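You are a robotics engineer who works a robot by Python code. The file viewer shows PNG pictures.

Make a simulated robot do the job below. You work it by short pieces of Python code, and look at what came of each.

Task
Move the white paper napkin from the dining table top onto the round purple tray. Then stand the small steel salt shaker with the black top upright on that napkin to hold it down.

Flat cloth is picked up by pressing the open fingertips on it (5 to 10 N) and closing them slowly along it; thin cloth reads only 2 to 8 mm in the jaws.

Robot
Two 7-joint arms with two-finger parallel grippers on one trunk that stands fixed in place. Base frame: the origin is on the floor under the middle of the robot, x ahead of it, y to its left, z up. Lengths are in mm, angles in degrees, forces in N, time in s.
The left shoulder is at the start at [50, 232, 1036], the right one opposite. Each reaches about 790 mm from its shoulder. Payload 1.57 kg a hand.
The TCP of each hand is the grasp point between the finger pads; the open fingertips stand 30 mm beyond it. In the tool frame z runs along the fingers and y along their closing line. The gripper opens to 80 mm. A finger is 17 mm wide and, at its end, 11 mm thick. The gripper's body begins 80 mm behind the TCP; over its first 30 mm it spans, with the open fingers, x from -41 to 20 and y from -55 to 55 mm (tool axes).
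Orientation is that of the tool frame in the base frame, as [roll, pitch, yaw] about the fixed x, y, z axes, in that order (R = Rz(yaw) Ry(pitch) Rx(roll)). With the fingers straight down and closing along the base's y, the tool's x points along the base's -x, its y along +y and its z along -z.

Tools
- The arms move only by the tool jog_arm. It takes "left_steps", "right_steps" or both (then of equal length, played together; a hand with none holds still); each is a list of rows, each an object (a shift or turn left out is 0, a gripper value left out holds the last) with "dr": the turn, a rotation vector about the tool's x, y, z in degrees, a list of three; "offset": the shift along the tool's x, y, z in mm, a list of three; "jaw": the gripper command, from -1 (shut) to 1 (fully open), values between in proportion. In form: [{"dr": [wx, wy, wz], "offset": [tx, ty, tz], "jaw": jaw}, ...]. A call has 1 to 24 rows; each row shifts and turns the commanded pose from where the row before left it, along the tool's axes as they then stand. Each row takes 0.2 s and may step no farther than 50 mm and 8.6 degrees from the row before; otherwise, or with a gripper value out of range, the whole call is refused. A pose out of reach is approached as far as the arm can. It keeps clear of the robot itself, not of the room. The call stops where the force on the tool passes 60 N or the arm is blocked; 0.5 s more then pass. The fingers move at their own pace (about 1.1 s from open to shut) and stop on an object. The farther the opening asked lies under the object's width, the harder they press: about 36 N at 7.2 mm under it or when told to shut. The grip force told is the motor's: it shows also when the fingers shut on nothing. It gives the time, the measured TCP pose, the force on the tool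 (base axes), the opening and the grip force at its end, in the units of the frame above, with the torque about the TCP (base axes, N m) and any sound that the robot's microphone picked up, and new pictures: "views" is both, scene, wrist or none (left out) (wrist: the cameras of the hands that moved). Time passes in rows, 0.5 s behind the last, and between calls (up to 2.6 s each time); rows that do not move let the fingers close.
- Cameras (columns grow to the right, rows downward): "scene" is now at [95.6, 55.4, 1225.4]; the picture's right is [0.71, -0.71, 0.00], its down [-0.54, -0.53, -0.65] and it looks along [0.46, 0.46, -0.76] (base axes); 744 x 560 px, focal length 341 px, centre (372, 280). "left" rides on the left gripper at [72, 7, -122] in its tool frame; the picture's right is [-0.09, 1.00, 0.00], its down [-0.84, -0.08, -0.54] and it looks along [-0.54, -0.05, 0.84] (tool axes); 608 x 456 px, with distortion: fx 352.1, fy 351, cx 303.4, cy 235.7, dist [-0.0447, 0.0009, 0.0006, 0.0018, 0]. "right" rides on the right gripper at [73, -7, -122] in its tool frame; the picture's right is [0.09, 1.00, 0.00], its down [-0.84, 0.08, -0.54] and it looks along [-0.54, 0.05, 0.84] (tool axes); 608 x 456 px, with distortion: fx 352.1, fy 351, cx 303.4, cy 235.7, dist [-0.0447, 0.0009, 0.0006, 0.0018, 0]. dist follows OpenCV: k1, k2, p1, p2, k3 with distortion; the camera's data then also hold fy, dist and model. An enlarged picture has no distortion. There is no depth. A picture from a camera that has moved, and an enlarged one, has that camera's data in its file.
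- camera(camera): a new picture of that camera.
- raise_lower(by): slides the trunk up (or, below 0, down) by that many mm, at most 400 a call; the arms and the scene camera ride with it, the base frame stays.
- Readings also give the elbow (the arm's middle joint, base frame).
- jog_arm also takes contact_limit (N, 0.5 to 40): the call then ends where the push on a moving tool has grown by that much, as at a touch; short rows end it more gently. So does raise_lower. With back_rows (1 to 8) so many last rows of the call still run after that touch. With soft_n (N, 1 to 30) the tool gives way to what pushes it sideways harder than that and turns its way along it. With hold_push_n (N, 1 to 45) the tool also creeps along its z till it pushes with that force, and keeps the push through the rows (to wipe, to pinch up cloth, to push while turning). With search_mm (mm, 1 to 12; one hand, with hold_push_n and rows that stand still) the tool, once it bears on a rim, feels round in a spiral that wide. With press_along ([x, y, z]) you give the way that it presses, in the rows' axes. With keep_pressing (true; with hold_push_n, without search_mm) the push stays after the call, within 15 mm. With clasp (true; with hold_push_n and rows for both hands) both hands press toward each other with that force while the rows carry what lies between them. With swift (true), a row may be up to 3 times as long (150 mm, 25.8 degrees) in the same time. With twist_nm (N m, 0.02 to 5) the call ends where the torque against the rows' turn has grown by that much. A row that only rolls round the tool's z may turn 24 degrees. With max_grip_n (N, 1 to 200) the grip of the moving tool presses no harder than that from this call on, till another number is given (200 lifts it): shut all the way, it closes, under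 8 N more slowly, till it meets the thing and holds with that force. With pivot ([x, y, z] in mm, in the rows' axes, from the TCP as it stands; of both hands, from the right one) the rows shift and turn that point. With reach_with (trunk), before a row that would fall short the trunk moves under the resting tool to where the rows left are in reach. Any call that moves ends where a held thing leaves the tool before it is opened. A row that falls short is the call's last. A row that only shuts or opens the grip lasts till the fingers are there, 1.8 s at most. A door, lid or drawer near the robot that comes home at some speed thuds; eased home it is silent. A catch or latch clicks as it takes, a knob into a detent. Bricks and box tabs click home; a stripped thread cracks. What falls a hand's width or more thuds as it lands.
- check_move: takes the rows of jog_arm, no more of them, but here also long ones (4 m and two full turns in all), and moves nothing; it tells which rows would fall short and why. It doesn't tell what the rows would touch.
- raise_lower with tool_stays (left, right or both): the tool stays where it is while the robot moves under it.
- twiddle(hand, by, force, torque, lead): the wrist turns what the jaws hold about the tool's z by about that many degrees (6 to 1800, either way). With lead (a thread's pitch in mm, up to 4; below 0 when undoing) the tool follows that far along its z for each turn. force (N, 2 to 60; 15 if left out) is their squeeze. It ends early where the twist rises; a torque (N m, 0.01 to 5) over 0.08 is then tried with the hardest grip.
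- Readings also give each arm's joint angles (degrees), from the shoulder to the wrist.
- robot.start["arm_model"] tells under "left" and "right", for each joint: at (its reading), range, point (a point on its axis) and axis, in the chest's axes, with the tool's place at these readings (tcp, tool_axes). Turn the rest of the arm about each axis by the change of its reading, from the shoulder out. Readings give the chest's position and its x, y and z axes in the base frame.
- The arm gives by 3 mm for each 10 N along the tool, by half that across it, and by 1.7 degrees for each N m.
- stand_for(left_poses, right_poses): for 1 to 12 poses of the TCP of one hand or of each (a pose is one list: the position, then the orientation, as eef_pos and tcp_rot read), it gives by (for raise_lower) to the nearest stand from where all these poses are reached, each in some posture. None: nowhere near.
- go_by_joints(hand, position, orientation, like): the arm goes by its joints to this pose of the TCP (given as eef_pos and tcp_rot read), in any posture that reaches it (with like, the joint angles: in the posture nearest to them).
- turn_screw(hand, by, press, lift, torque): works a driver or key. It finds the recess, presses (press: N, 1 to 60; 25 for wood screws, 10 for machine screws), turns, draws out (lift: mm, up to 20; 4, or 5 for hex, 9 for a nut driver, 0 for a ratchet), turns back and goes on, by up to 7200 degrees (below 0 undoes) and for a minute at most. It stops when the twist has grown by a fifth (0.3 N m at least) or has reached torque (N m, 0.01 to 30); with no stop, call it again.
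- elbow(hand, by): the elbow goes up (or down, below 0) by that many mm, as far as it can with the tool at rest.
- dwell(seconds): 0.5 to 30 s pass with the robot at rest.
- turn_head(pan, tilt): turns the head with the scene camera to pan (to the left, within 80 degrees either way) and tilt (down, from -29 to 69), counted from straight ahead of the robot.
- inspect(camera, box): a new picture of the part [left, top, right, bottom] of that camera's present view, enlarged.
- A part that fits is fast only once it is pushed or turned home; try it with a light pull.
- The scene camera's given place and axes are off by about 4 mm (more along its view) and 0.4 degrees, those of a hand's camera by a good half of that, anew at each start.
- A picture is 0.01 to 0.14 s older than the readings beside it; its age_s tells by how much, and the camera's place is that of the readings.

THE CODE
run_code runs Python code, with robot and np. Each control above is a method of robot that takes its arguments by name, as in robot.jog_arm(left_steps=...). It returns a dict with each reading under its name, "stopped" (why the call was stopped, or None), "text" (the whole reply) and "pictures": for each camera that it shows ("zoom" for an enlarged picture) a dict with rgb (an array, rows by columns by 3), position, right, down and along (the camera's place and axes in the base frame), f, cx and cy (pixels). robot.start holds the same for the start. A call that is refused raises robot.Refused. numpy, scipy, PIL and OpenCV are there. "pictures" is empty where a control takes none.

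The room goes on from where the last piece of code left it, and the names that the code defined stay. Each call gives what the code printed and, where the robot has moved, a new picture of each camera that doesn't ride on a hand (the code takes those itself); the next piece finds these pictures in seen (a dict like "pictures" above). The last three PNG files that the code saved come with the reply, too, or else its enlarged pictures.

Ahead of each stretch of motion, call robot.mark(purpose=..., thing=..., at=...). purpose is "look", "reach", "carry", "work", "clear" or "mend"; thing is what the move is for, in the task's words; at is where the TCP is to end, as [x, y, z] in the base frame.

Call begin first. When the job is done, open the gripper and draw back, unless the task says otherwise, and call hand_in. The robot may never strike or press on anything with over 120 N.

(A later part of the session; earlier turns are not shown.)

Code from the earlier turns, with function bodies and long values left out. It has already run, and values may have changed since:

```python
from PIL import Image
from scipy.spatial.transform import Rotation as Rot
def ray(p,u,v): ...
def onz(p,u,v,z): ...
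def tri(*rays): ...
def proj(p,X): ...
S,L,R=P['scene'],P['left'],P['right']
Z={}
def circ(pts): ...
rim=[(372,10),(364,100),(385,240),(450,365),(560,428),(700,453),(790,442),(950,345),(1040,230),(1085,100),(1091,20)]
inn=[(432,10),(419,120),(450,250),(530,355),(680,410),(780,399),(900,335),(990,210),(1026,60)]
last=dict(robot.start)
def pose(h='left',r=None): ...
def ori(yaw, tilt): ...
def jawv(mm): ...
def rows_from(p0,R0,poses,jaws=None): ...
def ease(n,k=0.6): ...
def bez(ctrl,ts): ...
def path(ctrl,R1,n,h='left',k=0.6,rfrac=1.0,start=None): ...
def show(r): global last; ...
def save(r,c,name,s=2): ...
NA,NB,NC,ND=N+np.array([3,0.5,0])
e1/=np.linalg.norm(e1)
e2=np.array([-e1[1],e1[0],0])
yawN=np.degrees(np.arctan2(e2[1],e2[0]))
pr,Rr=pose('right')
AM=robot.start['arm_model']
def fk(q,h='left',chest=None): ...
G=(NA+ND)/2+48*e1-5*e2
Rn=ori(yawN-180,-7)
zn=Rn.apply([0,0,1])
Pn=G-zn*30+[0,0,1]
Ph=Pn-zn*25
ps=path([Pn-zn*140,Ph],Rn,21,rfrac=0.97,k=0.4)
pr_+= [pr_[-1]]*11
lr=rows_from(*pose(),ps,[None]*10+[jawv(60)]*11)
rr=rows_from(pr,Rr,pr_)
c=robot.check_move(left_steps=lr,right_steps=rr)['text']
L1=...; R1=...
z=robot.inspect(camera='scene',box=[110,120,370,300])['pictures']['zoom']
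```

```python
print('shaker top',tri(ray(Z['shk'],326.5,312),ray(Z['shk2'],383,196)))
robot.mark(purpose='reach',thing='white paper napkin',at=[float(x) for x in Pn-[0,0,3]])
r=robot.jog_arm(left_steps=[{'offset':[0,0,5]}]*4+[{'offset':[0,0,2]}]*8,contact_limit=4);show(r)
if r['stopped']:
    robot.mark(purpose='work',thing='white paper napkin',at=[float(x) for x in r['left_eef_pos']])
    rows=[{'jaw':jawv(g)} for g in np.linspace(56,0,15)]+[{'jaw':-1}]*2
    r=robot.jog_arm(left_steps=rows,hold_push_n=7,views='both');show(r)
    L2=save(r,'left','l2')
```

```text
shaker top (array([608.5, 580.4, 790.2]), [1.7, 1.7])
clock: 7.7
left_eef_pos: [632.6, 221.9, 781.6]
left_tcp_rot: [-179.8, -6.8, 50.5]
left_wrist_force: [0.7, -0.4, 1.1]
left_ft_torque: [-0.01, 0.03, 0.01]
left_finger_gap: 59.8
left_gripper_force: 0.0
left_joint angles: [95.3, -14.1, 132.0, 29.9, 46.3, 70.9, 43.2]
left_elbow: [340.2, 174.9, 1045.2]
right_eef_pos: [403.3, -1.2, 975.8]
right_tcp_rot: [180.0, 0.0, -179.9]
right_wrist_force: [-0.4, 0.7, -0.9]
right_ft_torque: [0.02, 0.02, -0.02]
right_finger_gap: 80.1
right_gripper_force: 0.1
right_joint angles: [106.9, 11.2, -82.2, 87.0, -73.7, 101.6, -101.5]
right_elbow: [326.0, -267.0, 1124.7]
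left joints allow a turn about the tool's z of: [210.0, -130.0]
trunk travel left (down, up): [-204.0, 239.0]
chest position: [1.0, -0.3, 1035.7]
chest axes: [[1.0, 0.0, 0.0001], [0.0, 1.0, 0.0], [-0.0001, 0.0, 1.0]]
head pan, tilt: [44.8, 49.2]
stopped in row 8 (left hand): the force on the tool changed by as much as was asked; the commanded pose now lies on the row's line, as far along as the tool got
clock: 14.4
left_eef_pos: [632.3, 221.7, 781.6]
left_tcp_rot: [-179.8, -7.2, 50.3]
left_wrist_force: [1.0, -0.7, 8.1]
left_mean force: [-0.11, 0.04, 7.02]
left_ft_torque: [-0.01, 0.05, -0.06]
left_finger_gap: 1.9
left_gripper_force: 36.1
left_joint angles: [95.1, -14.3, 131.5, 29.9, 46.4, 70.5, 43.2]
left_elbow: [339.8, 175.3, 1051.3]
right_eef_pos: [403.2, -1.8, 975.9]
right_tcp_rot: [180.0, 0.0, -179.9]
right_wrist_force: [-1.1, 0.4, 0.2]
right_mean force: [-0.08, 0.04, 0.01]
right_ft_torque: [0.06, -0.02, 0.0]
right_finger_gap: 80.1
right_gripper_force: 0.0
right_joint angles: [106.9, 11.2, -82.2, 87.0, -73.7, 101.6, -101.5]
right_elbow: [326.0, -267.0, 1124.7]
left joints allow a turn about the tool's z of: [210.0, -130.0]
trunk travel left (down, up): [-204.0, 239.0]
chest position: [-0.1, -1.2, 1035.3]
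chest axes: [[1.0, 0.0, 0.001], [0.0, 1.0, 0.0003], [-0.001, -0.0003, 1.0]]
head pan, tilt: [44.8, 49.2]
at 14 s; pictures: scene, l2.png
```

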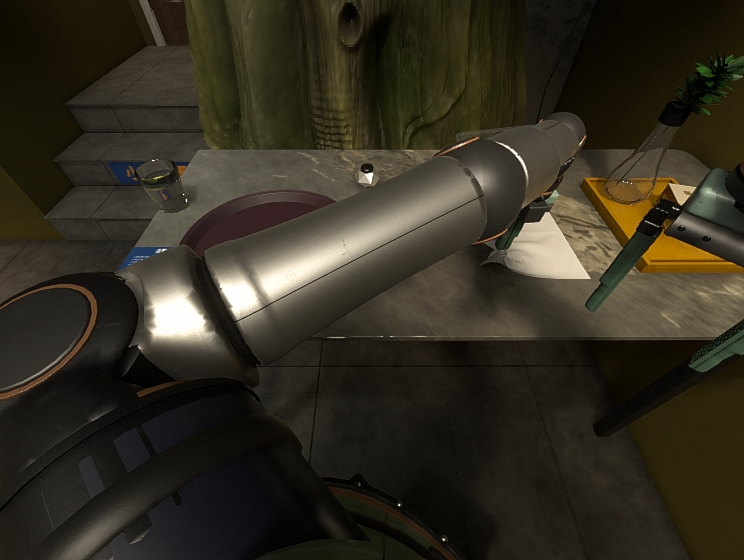

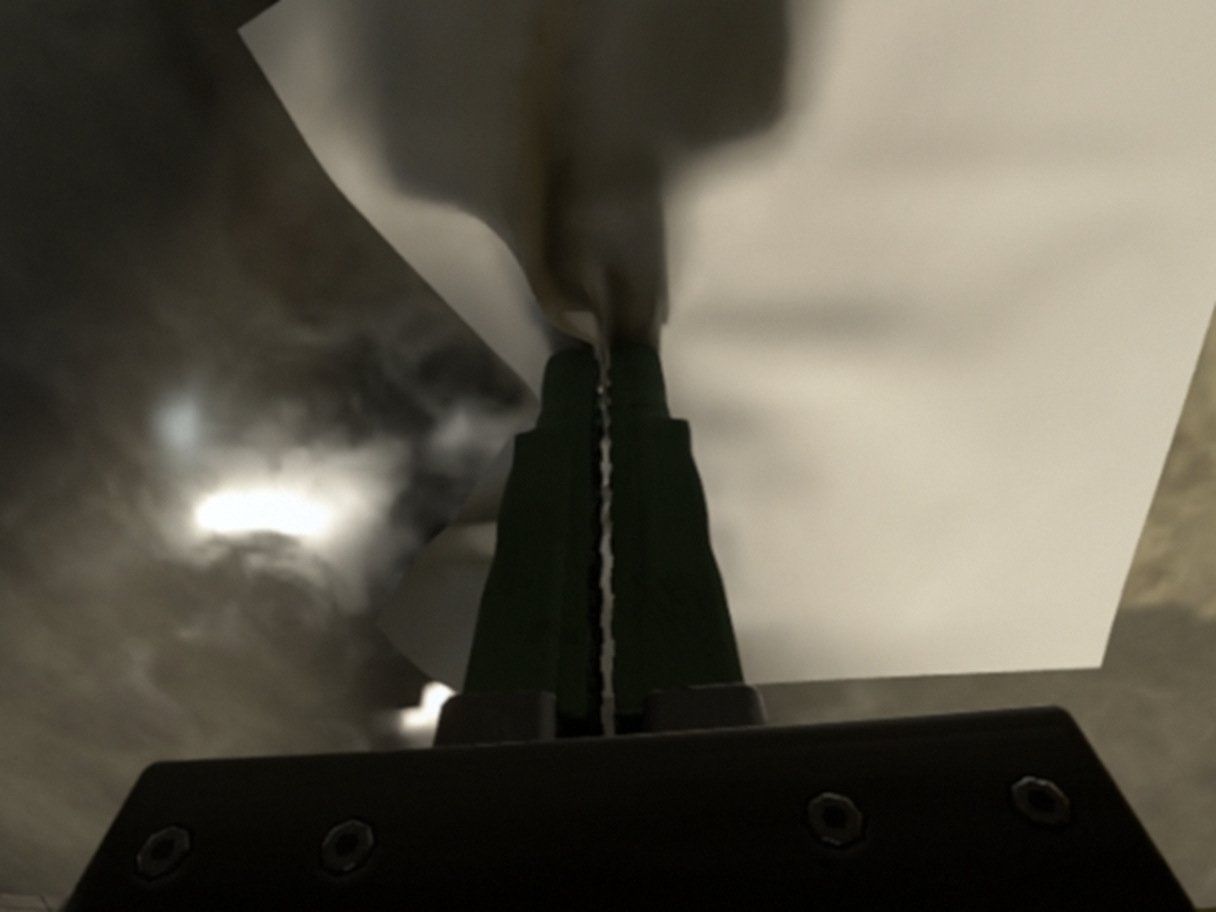

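```python
p0,R0=pose()
T=np.array([307,537,750.])
P1=p0-e1*110+[0,0,190]
ps=path([p0-zn*70-e1*5,p0-e1*45+[0,0,160],P1],Rn,13,k=0.7)
lr=rows_from(p0,R0,ps)
Pend=T-e1*63+[0,0,38]-zn*[30,30,0]
ps2=path([P1-e1*200,Pend+[0,0,100]+e1*60,Pend],Rn,11,start=ps[-1])
c=robot.check_move(left_steps=rows_from(p0,R0,ps+ps2))['text'];print(c)
if c.startswith('every'):
    robot.mark(purpose='carry',thing='white paper napkin',at=[float(x) for x in Pend])
    r=robot.jog_arm(left_steps=lr,views='both');show(r)
    L3=save(r,'left','l3');S3=save(r,'scene','s3')
```

```text
every row is in reach
clock: 17.3
left_eef_pos: [549.1, 291.7, 967.6]
left_tcp_rot: [-179.8, -6.5, 50.5]
left_wrist_force: [-0.4, 0.3, -0.3]
left_ft_torque: [0.03, 0.0, -0.01]
left_finger_gap: 1.9
left_gripper_force: 35.8
left_joint angles: [128.6, -19.8, 134.6, 67.1, 42.7, 75.9, 21.6]
left_elbow: [280.5, 145.6, 1202.4]
right_eef_pos: [403.3, 0.1, 975.7]
right_tcp_rot: [180.0, 0.0, -179.9]
right_wrist_force: [0.1, -0.3, -0.9]
right_ft_torque: [-0.03, 0.02, 0.01]
right_finger_gap: 80.1
right_gripper_force: 0.0
right_joint angles: [106.8, 11.2, -82.3, 87.0, -73.7, 101.5, -101.5]
right_elbow: [326.0, -267.0, 1124.7]
left joints allow a turn about the tool's z of: [200.0, 0.0]
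trunk travel left (down, up): [-204.0, 239.0]
chest position: [-0.3, -0.9, 1035.7]
chest axes: [[1.0, 0.0, 0.0], [0.0, 1.0, -0.0001], [0.0, 0.0001, 1.0]]
head pan, tilt: [44.8, 49.2]
at 17 s; pictures: scene, l3.png, s3.png
```

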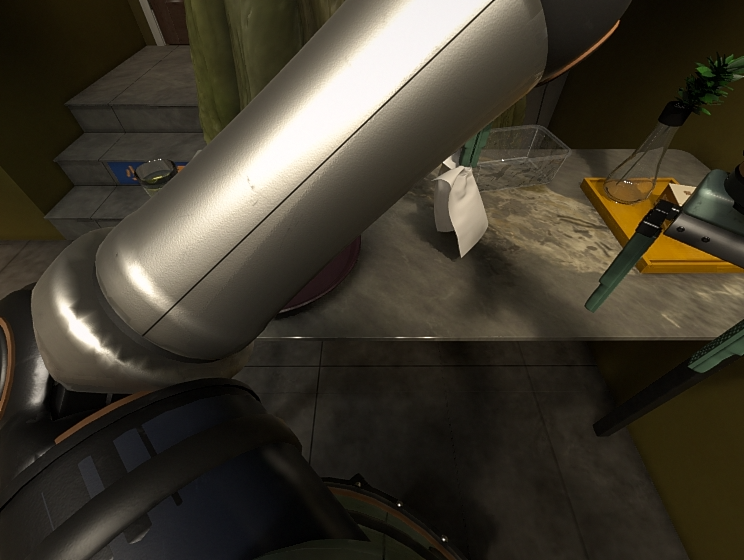

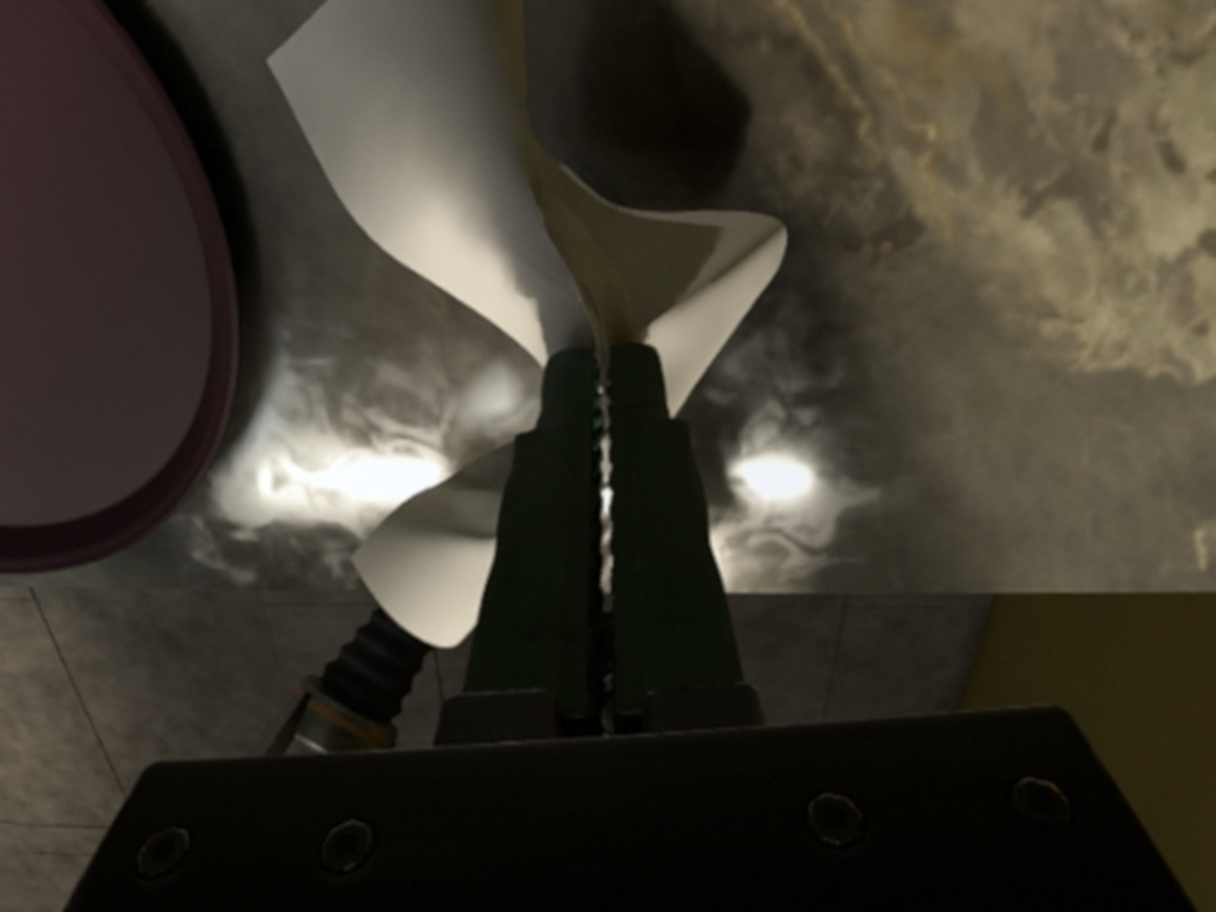

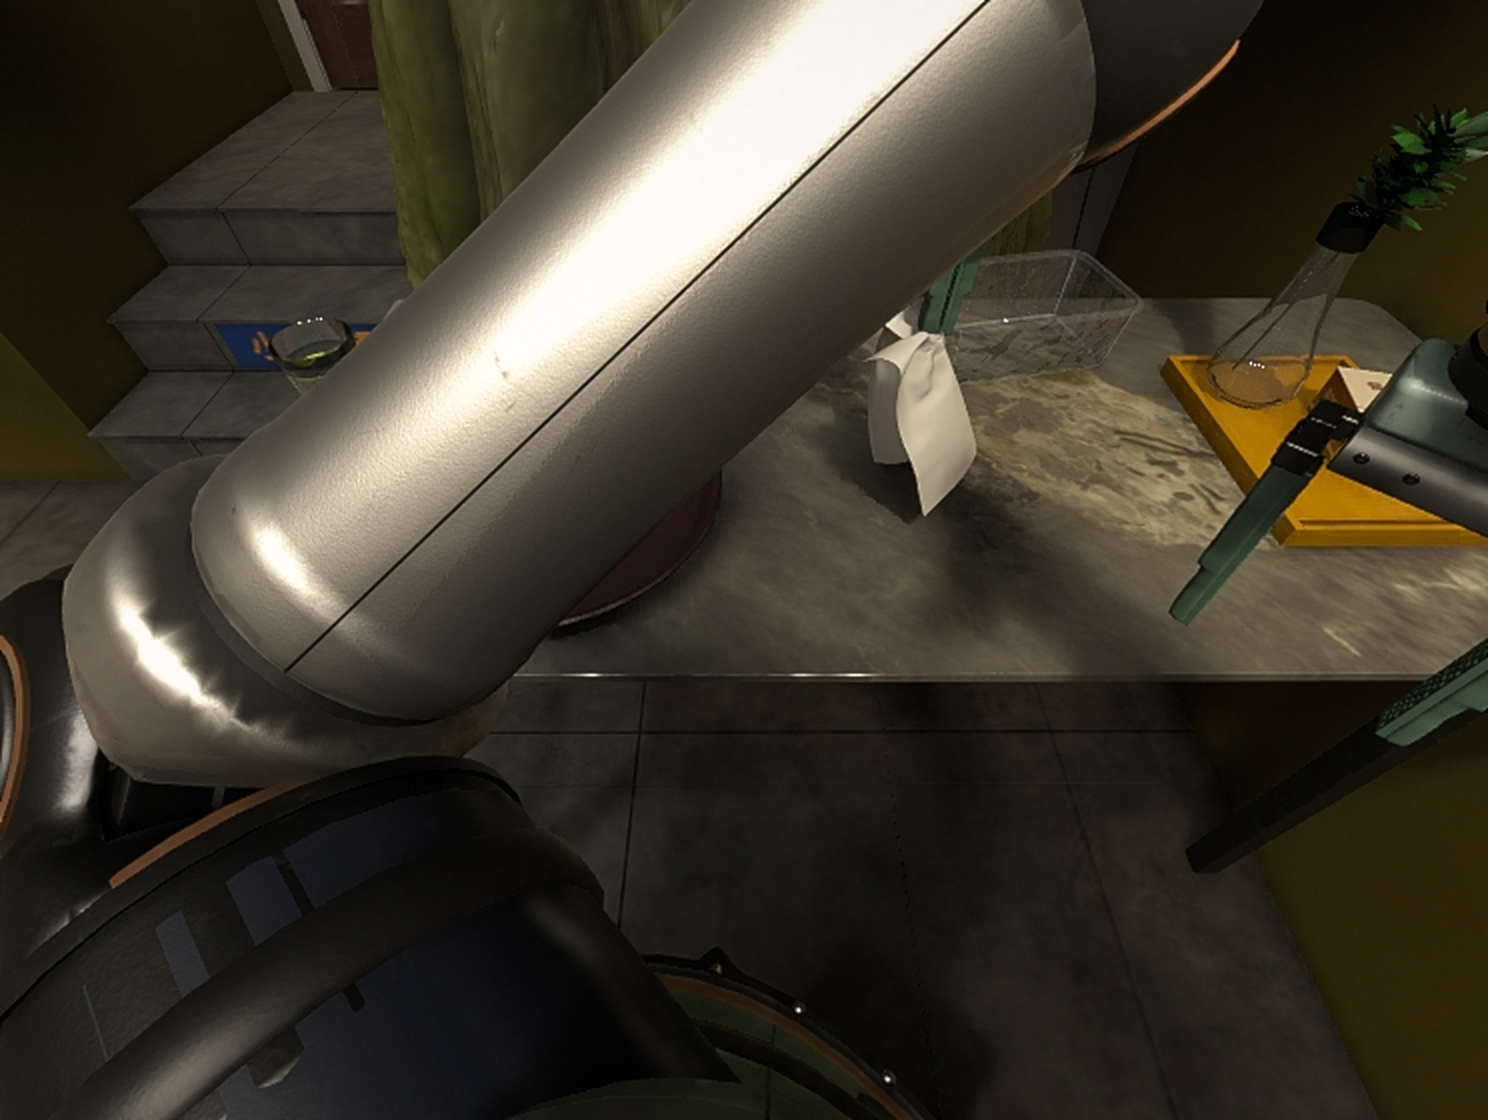

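```python
z=robot.inspect(camera='scene',box=[390,145,540,275])['pictures']['zoom'];Z['hang']=z;Image.fromarray(z['rgb']).save('hang.png')
rim3=[(122,2),(190,120),(228,240),(238,340),(220,440),(170,515),(90,562),(10,573)]
rimS=[(201,372),(260,305),(350,248),(470,220),(550,224),(615,240)]
rim0=[p for p in rim if p!=(450,365)]
for z in (765,770,775,780):
    a=np.array([onz(L,u/2,v/2,z) for u,v in rim0]+[onz(L3,u/2,v/2,z) for u,v in rim3]+[onz(Z['tr'],u,v,z) for u,v in rimS])
    print(z,circ(a))
a=np.array([onz(L,u/2,v/2,754) for u,v in inn]+[onz(L3,u/2,v/2,754) for u,v in [(85,5),(160,140),(205,270),(208,370),(170,460),(100,510),(10,527)]])
print(circ(a))
```

```text
765 (array([305.5, 543.2]), np.float64(178.93621996221322), array([ 2.6,  3.6,  8.3,  7.5,  2.2,  2.3, -3.4, -2.5, -2.2, -2.4,  1. ,
       -3. , -6.7, -7.7, -6.7, -4.6, -0.7,  2.6,  0. , -1. ,  4.5,  4.1,
        0.5,  0.4]))
770 (array([306.4, 540.6]), np.float64(176.141596487283), array([ 2.1,  2.6,  6.6,  5.4,  0.8,  1.5, -2.6, -0.7,  0.2,  0.4,  4.6,
        0.5, -3.6, -5.2, -5.2, -4.3, -1.8,  0.5,  1.2, -1.5,  2.3,  0.9,
       -2.7, -2.5]))
775 (array([307.3, 538. ]), np.float64(173.3846356690534), array([ 1.5,  1.5,  4.8,  3.3, -0.7,  0.6, -1.9,  1.1,  2.7,  3.1,  8. ,
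        3.9, -0.5, -2.8, -3.7, -4. , -2.8, -1.5,  2.5, -1.9,  0.1, -2.5,
       -6.1, -5.5]))
780 (array([308.4, 535.4]), np.float64(170.66760832976613), array([ 1.1,  0.5,  3. ,  1. , -2.3, -0.3, -1.2,  2.7,  5.1,  5.8, 11.3,
        7.2,  2.5, -0.3, -2.1, -3.6, -3.7, -3.4,  3.9, -2.3, -2.2, -5.9,
       -9.6, -8.5]))
(array([307. , 541.2]), np.float64(154.10868278172492), array([ 2.3,  2.4,  2.5,  3.5,  0.6,  0. ,  0.5, -1.9, -0.5,  6.2, -4. ,
       -5.1, -4.1, -2.8, -2. ,  1.8]))
at 18 s; pictures: hang.png
```

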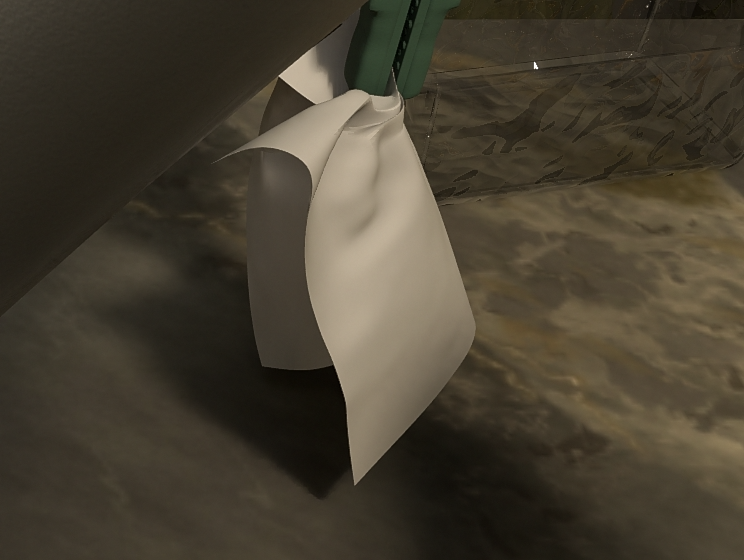

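```python
print(onz(Z['hang'],355,485,762),onz(Z['hang'],261,366,762))
T=np.array([307,539,750.])
def tipat(s,h,l=-5): return T+e1*s+e2*l+[0,0,h]-zn*30
p0,R0=pose()
ps=path([tipat(190,170),tipat(80,40),tipat(-55,22)],Rn,24,k=0.5)
print([(round((p+zn*30-T)@e1),round((p+zn*30-T)[2])) for p,_ in ps])
lr=rows_from(p0,R0,ps)
c=robot.check_move(left_steps=lr)['text'];print(c)
if c.startswith('every'):
    robot.mark(purpose='carry',thing='white paper napkin',at=[float(x) for x in tipat(-61,6)])
    r=robot.jog_arm(left_steps=lr,views='both');show(r)
    L4=save(r,'left','l4');S4=save(r,'scene','s4')
```

```text
[538.2 256.4 762. ] [572.4 334.5 762. ]
[(334, 187), (322, 185), (309, 182), (293, 178), (277, 173), (259, 167), (241, 159), (222, 151), (203, 141), (183, 131), (164, 120), (144, 109), (124, 97), (105, 86), (85, 75), (66, 65), (48, 55), (30, 47), (12, 40), (-4, 34), (-19, 29), (-33, 26), (-45, 24), (-55, 22)]
every row is in reach
clock: 23.2
left_eef_pos: [259.8, 570.4, 798.8]
left_tcp_rot: [179.8, -7.2, 50.2]
left_wrist_force: [-0.7, 0.8, 0.8]
left_ft_torque: [0.0, 0.0, 0.0]
left_finger_gap: 1.9
left_gripper_force: 35.8
left_joint angles: [141.1, 25.2, 124.3, 108.1, 44.2, 29.9, -44.6]
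left_elbow: [223.6, 373.5, 1231.0]
right_eef_pos: [403.4, 0.1, 975.9]
right_tcp_rot: [180.0, 0.0, -179.9]
right_wrist_force: [-0.3, 0.3, 0.0]
right_ft_torque: [-0.02, -0.01, -0.02]
right_finger_gap: 80.1
right_gripper_force: 0.0
right_joint angles: [106.9, 11.2, -82.2, 87.0, -73.7, 101.5, -101.5]
right_elbow: [326.0, -267.0, 1124.7]
left joints allow a turn about the tool's z of: [190.0, -230.0]
trunk travel left (down, up): [-204.0, 239.0]
chest position: [-0.3, -0.9, 1035.5]
chest axes: [[1.0, 0.0, 0.0], [0.0, 1.0, -0.0001], [0.0, 0.0001, 1.0]]
head pan, tilt: [44.8, 49.2]
at 23 s; pictures: scene, l4.png, s4.png
```

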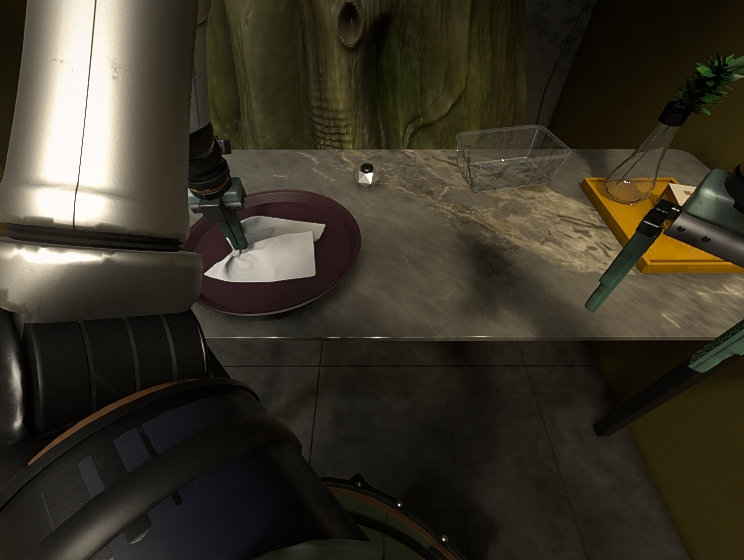

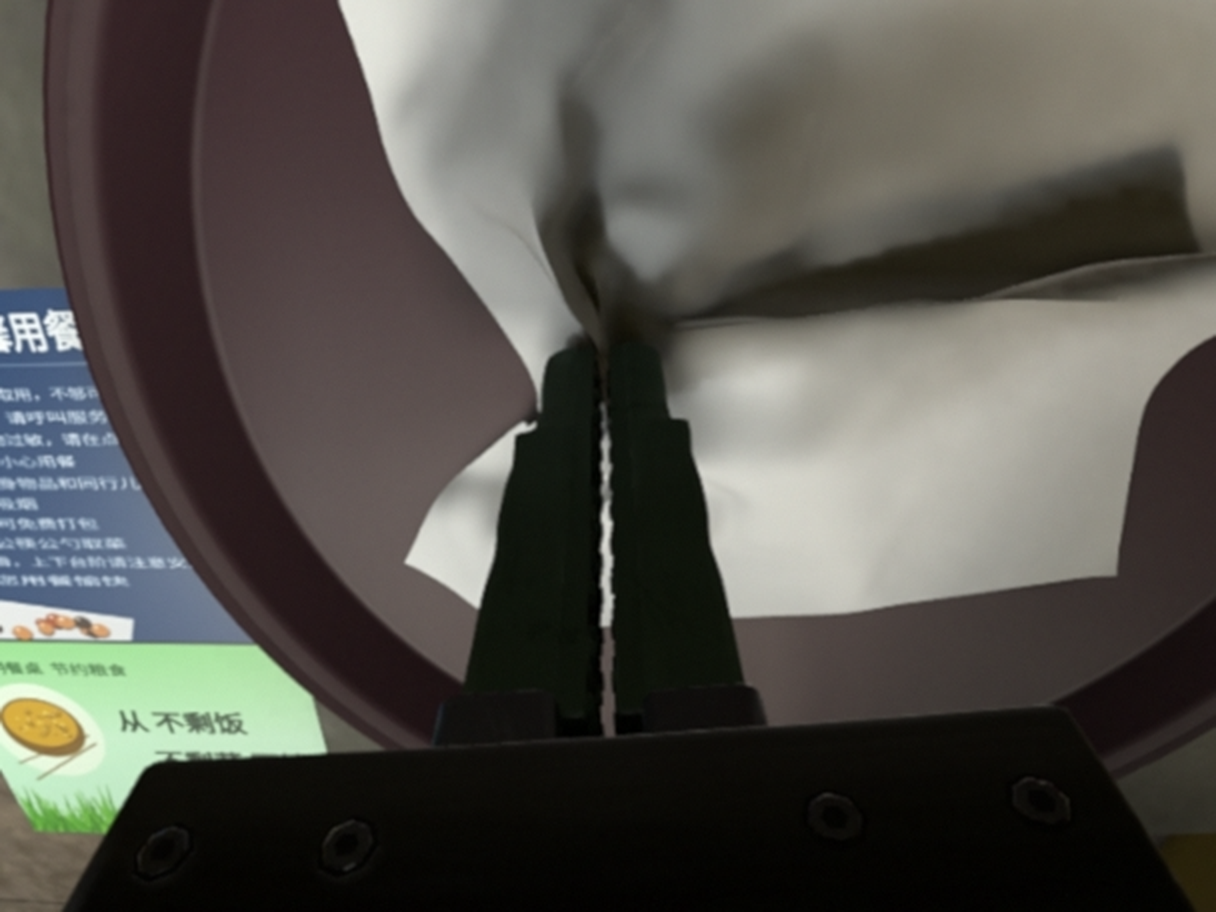

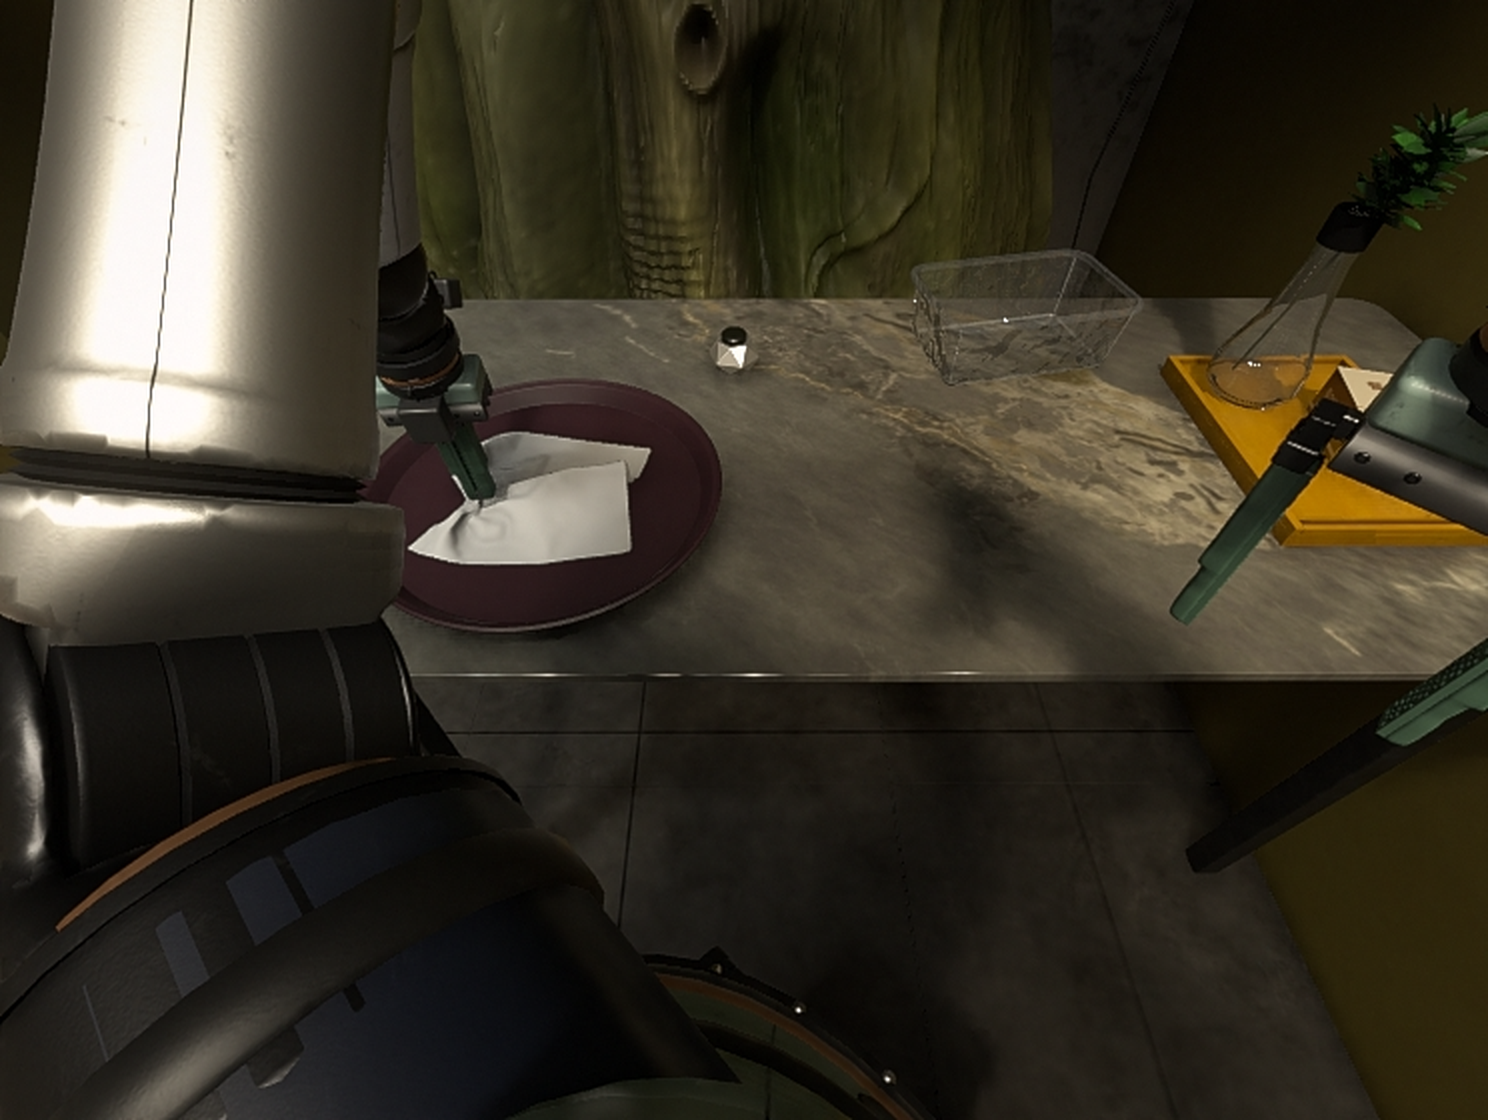

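```python
z=robot.inspect(camera='scene',box=[180,180,370,322])['pictures']['zoom'];Z['lay']=z;Image.fromarray(z['rgb']).save('lay.png')
z=robot.inspect(camera='scene',box=[340,155,394,195])['pictures']['zoom'];Z['shk3']=z;Image.fromarray(z['rgb']).save('shk3.png')
def sl(X): return (round((X-T)@e1,1),round((X-T)@e2,1),round(X[2],1))
print([sl(onz(S4,u/2,v/2,755)) for u,v in [(408,548),(630,551),(651,448),(520,432)]])
print([sl(onz(L4,u/2,v/2,755)) for u,v in [(405,562),(1117,575)]])
print(circ(np.array([onz(L4,u/2,v/2,754) for u,v in [(212,5),(194,170),(215,330),(280,490),(370,615),(450,680),(1070,700),(1210,590)]])))
```

```text
[(np.float64(-122.5), np.float64(-59.5), np.float64(755.0)), (np.float64(81.6), np.float64(-82.9), np.float64(755.0)), (np.float64(102.0), np.float64(61.5), np.float64(755.0)), (np.float64(-39.3), np.float64(101.9), np.float64(755.0))]
[(np.float64(-121.0), np.float64(-55.8), np.float64(755.0)), (np.float64(90.2), np.float64(-80.0), np.float64(755.0))]
(array([308.1, 541.5]), np.float64(156.24512258240574), array([ 1.4,  0.4, -0.8, -1.7,  0.1,  0.4,  2.8, -2.7]))
at 23 s; pictures: lay.png, shk3.png
```

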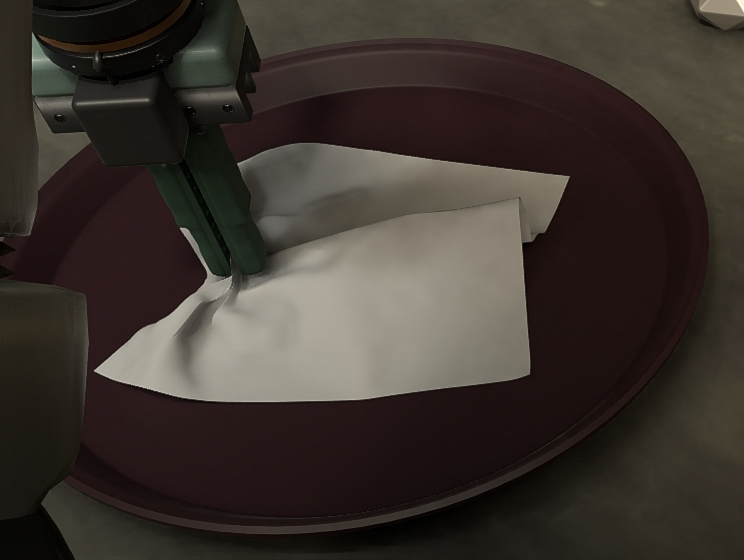

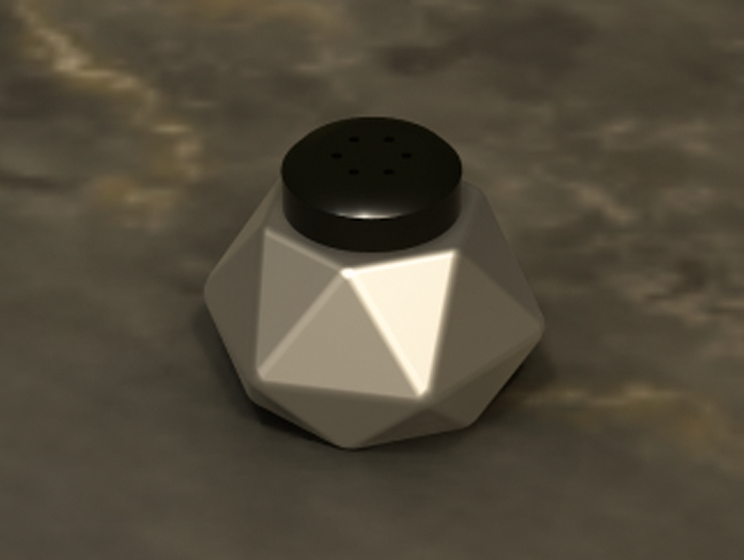

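```python
p0,R0=pose()
ps=[(p0+np.array([0,0,-d])-e1*min(d,10)*0.5,R0) for d in [3,6,9,11,13,15,17,19,21,23]]
robot.mark(purpose='carry',thing='white paper napkin',at=[float(x) for x in tipat(-60,6)])
r=robot.jog_arm(left_steps=rows_from(p0,R0,ps),contact_limit=3);show(r)
if r['stopped']:
    robot.mark(purpose='clear',thing='white paper napkin',at=[float(x) for x in r['left_eef_pos']])
    rows=[{'jaw':jawv(g)} for g in np.linspace(6,60,12)]
    r=robot.jog_arm(left_steps=rows,hold_push_n=3,views='both');show(r)
    L5=save(r,'left','l5')
    z=robot.inspect(camera='scene',box=[180,180,370,322])['pictures']['zoom'];Z['lay2']=z;Image.fromarray(z['rgb']).save('lay2.png')
```

```text
clock: 25.2
left_eef_pos: [256.1, 572.9, 785.7]
left_tcp_rot: [179.9, -7.2, 50.2]
left_wrist_force: [0.0, -0.4, 0.4]
left_ft_torque: [0.03, 0.0, -0.02]
left_finger_gap: 1.9
left_gripper_force: 35.9
left_joint angles: [140.3, 27.6, 125.4, 107.6, 44.6, 27.8, -45.8]
left_elbow: [220.2, 384.6, 1222.9]
right_eef_pos: [403.4, 0.0, 975.9]
right_tcp_rot: [180.0, 0.0, -179.9]
right_wrist_force: [-0.1, 0.3, -0.1]
right_ft_torque: [-0.01, -0.01, 0.0]
right_finger_gap: 80.1
right_gripper_force: 0.2
right_joint angles: [106.9, 11.2, -82.2, 87.0, -73.7, 101.5, -101.5]
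right_elbow: [326.0, -267.0, 1124.7]
left joints allow a turn about the tool's z of: [190.0, -230.0]
trunk travel left (down, up): [-204.0, 238.0]
chest position: [-0.3, -1.0, 1035.4]
chest axes: [[1.0, 0.0, 0.0001], [0.0, 1.0, 0.0001], [-0.0001, -0.0001, 1.0]]
head pan, tilt: [44.8, 49.2]
stopped in row 7 (left hand): the force on the tool changed by as much as was asked; the commanded pose now lies on the row's line, as far along as the tool got
clock: 28.4
left_eef_pos: [256.5, 573.0, 785.5]
left_tcp_rot: [-180.0, -7.3, 50.1]
left_wrist_force: [0.1, 0.3, 2.6]
left_mean force: [-0.08, -0.1, 2.76]
left_ft_torque: [0.01, 0.04, 0.0]
left_finger_gap: 60.0
left_gripper_force: 0.0
left_joint angles: [140.1, 27.6, 125.4, 107.4, 44.5, 28.0, -45.7]
left_elbow: [220.2, 384.6, 1222.9]
right_eef_pos: [403.3, -0.1, 976.0]
right_tcp_rot: [180.0, 0.0, -179.9]
right_wrist_force: [0.4, 0.8, 0.2]
right_mean force: [0.21, -0.12, 0.07]
right_ft_torque: [0.01, 0.01, -0.01]
right_finger_gap: 80.1
right_gripper_force: 0.0
right_joint angles: [106.9, 11.2, -82.2, 87.0, -73.7, 101.5, -101.5]
right_elbow: [326.0, -267.0, 1124.7]
left joints allow a turn about the tool's z of: [190.0, -230.0]
trunk travel left (down, up): [-204.0, 238.0]
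chest position: [-0.4, -1.1, 1035.5]
chest axes: [[1.0, 0.0, 0.0002], [0.0, 1.0, 0.0002], [-0.0002, -0.0002, 1.0]]
head pan, tilt: [44.8, 49.2]
at 29 s; pictures: scene, l5.png, lay2.png
```

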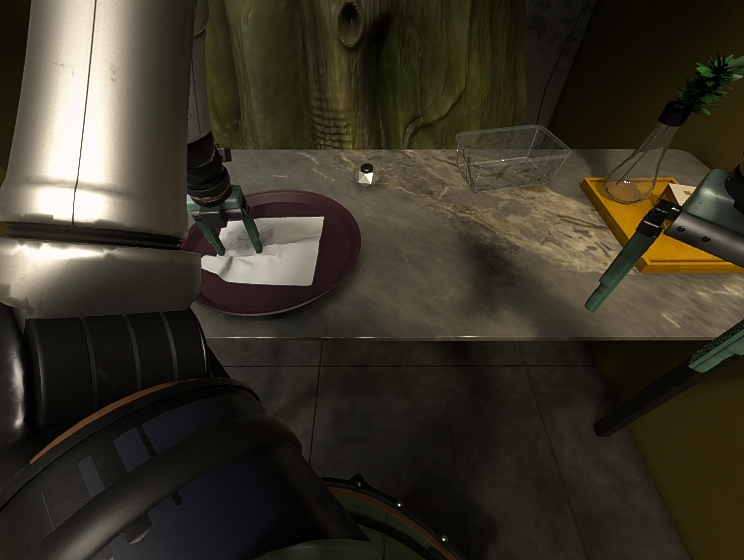

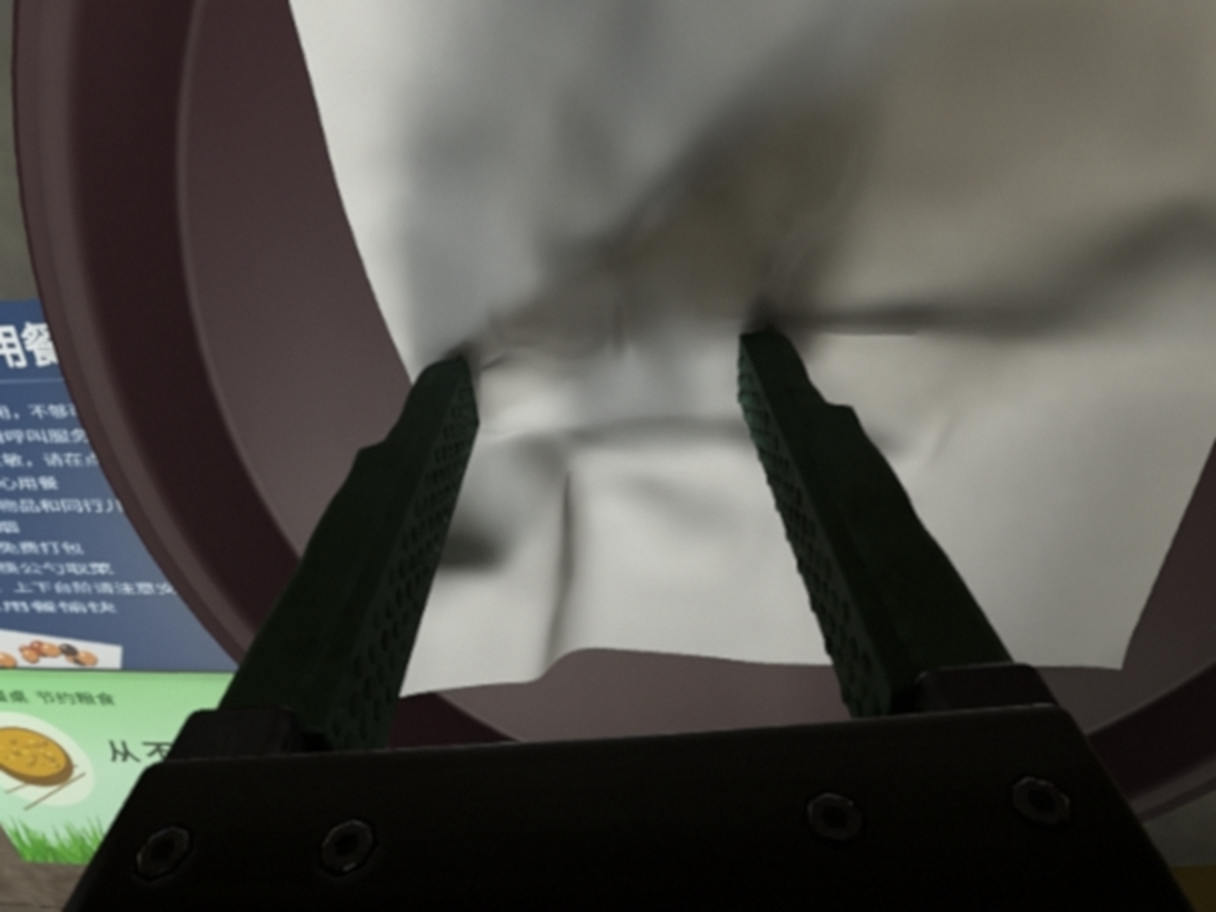

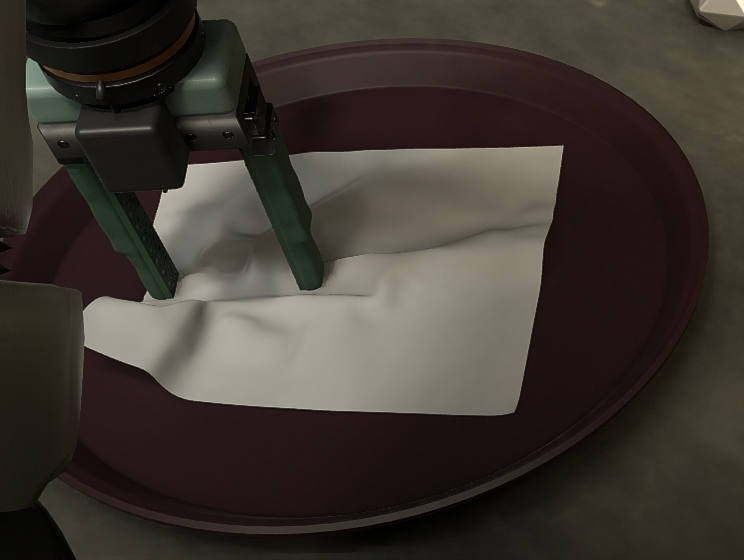

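```python
from scipy.optimize import least_squares
obs=[('shk3','t',153,(266,229)),('shk3','t',213,(347,272)),('shk3','t',273,(456,252)),('shk3','t',333,(484,189)),
('shk3','m',123,(205,293)),('shk3','m',183,(259,377)),('shk3','m',243,(423,395)),('shk3','m',303,(543,325)),
('shk3','b',213,(349,448)),('shk3','b',273,(470,425)),('shk3','b',153,(252,402)),('shk3','c',0,(371,156)),
('shk','t',273,(227,288)),('shk','t',213,(269,226)),('shk','t',153,(360,216)),('shk','t',93,(405,275)),
('shk','m',303,(181,277)),('shk','m',243,(178,185)),('shk','m',183,(294,121)),('shk','m',123,(417,155)),
('shk','b',213,(235,118)),('shk','b',153,(330,106)),('shk','c',0,(326.5,312))]
def vert(x,k,a):
    cx,cy,a0,rb,rm,rt,hm,ht,hc=x[:9]
    r,h={'b':(rb,0),'m':(rm,hm),'t':(rt,ht),'c':(0,hc)}[k]
    a=np.radians(a+a0);return np.array([cx+r*np.cos(a),cy+r*np.sin(a),750+h])
def res(x):
    o=[]
    for c,k,a,uv in obs:
        X=vert(x,k,a)+(np.array([x[9],x[10],0]) if c=='shk3' else 0)
        o+=list(proj(Z[c],X)[0]-uv)
    return np.array(o)
f=least_squares(res,[606,579,0,24,32,20,17,38,47,0,0]);print(f.x,np.abs(f.fun).max())
K=np.array([f.x[0],f.x[1],750.])
p0,R0=pose()
for hd in (63,3):
  for tilt in (30,35):
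    Rs=ori(hd+f.x[2]-180,-tilt);zs=Rs.apply([0,0,1])
    Ps=K+[0,0,f.x[6]]-zs*20
    ps=path([p0+[0,0,110],Ps-zs*150,Ps],Rs,12,rfrac=0.8)
    Pp=Ps+(T+e1*20-K)+[0,0,5]
    ps2=path([Ps+[-30,0,90],Pp+[0,0,90],Pp],Rs,12,start=ps[-1])
    print(hd,tilt,robot.check_move(left_steps=rows_from(p0,R0,ps+ps2))['text'],np.linalg.norm(Ps-zs*210-[50,231,1036]))
```

```text
[607.3 579.2   0.1  22.4  30.   19.6  14.4  33.4  43.5  -5.5  -4.4] 6.2030253526424985
63 30 every row is in reach 566.4895972898812
63 35 every row is in reach 554.7295085921357
3 30 every row is in reach 563.8843053142855
3 35 every row is in reach 551.6760962697246
at 29 s; pictures: scene
```

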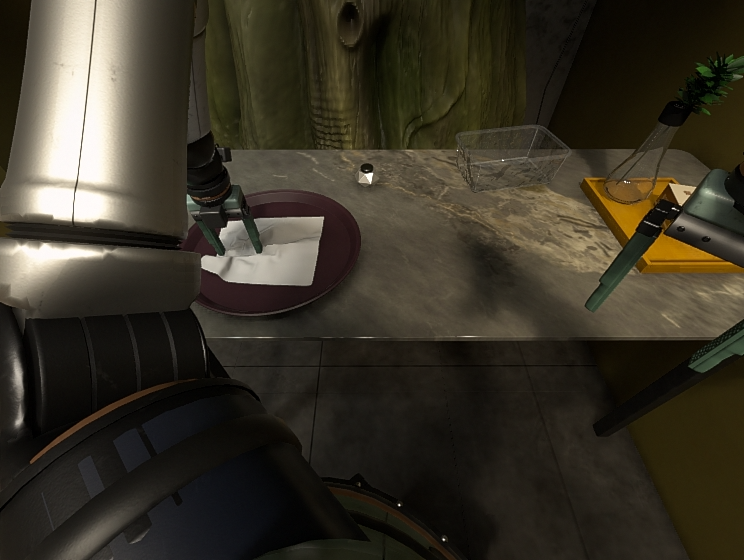

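```python
Rs=ori(63-180,-32);zs=Rs.apply([0,0,1])
Ps=K+[0,0,14.4]-zs*22
Ph=Ps-zs*55
p0,R0=pose()
ps=path([p0+[0,0,90],p0+[60,-5,120],Ps-zs*140,Ph],Rs,17,rfrac=0.95,k=0.7)
print([(p+Rr_.apply([0,0,30])).round() for p,Rr_ in ps])
lr=rows_from(p0,R0,ps,[None]*4+[1]*13)
c=robot.check_move(left_steps=lr+[{'offset':[0,0,55]}])['text'];print(c)
if c.startswith('every'):
    robot.mark(purpose='reach',thing='small steel salt shaker',at=[float(x) for x in Ps])
    r=robot.jog_arm(left_steps=lr,views='both');show(r)
    L6=save(r,'left','l6');print(Ph)
    uv=proj(L6,K+[0,0,22])[0];print(uv)
    z=robot.inspect(camera='left',box=[int(uv[0]-100),int(uv[1]-75),int(uv[0]+100),int(uv[1]+75)])['pictures']['zoom'];Z['shk4']=z;Image.fromarray(z['rgb']).save('shk4.png')
```

```text
[array([259., 576., 766.]), array([262., 576., 781.]), array([268., 576., 800.]), array([282., 575., 819.]), array([304., 572., 835.]), array([331., 567., 846.]), array([362., 563., 853.]), array([394., 558., 857.]), array([426., 554., 859.]), array([458., 550., 858.]), array([489., 546., 855.]), array([518., 544., 850.]), array([544., 544., 843.]), array([566., 545., 834.]), array([583., 548., 824.]), array([592., 553., 813.]), array([596., 557., 804.])]
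every row is in reach
clock: 32.6
left_eef_pos: [589.0, 544.1, 830.1]
left_tcp_rot: [179.5, -32.0, 63.1]
left_wrist_force: [-0.2, 0.6, 0.0]
left_ft_torque: [0.02, 0.02, 0.0]
left_finger_gap: 79.6
left_gripper_force: 0.0
left_joint angles: [100.8, 0.4, 119.5, 54.7, 52.1, 42.7, 20.9]
left_elbow: [341.9, 252.0, 1080.2]
right_eef_pos: [403.5, 0.0, 975.9]
right_tcp_rot: [180.0, 0.0, 180.0]
right_wrist_force: [-0.4, -0.6, -0.4]
right_ft_torque: [0.01, 0.01, 0.01]
right_finger_gap: 80.1
right_gripper_force: 0.1
right_joint angles: [106.9, 11.2, -82.2, 87.0, -73.7, 101.5, -101.5]
right_elbow: [326.0, -267.0, 1124.7]
left joints allow a turn about the tool's z of: [210.0, -150.0]
trunk travel left (down, up): [-204.0, 238.0]
chest position: [-0.3, -0.9, 1035.5]
chest axes: [[1.0, 0.0, 0.0], [0.0, 1.0, 0.0], [0.0, 0.0, 1.0]]
head pan, tilt: [44.8, 49.2]
[588.8 542.8 829.7]
[300.  156.9]
at 33 s; pictures: scene, l6.png, shk4.png
```

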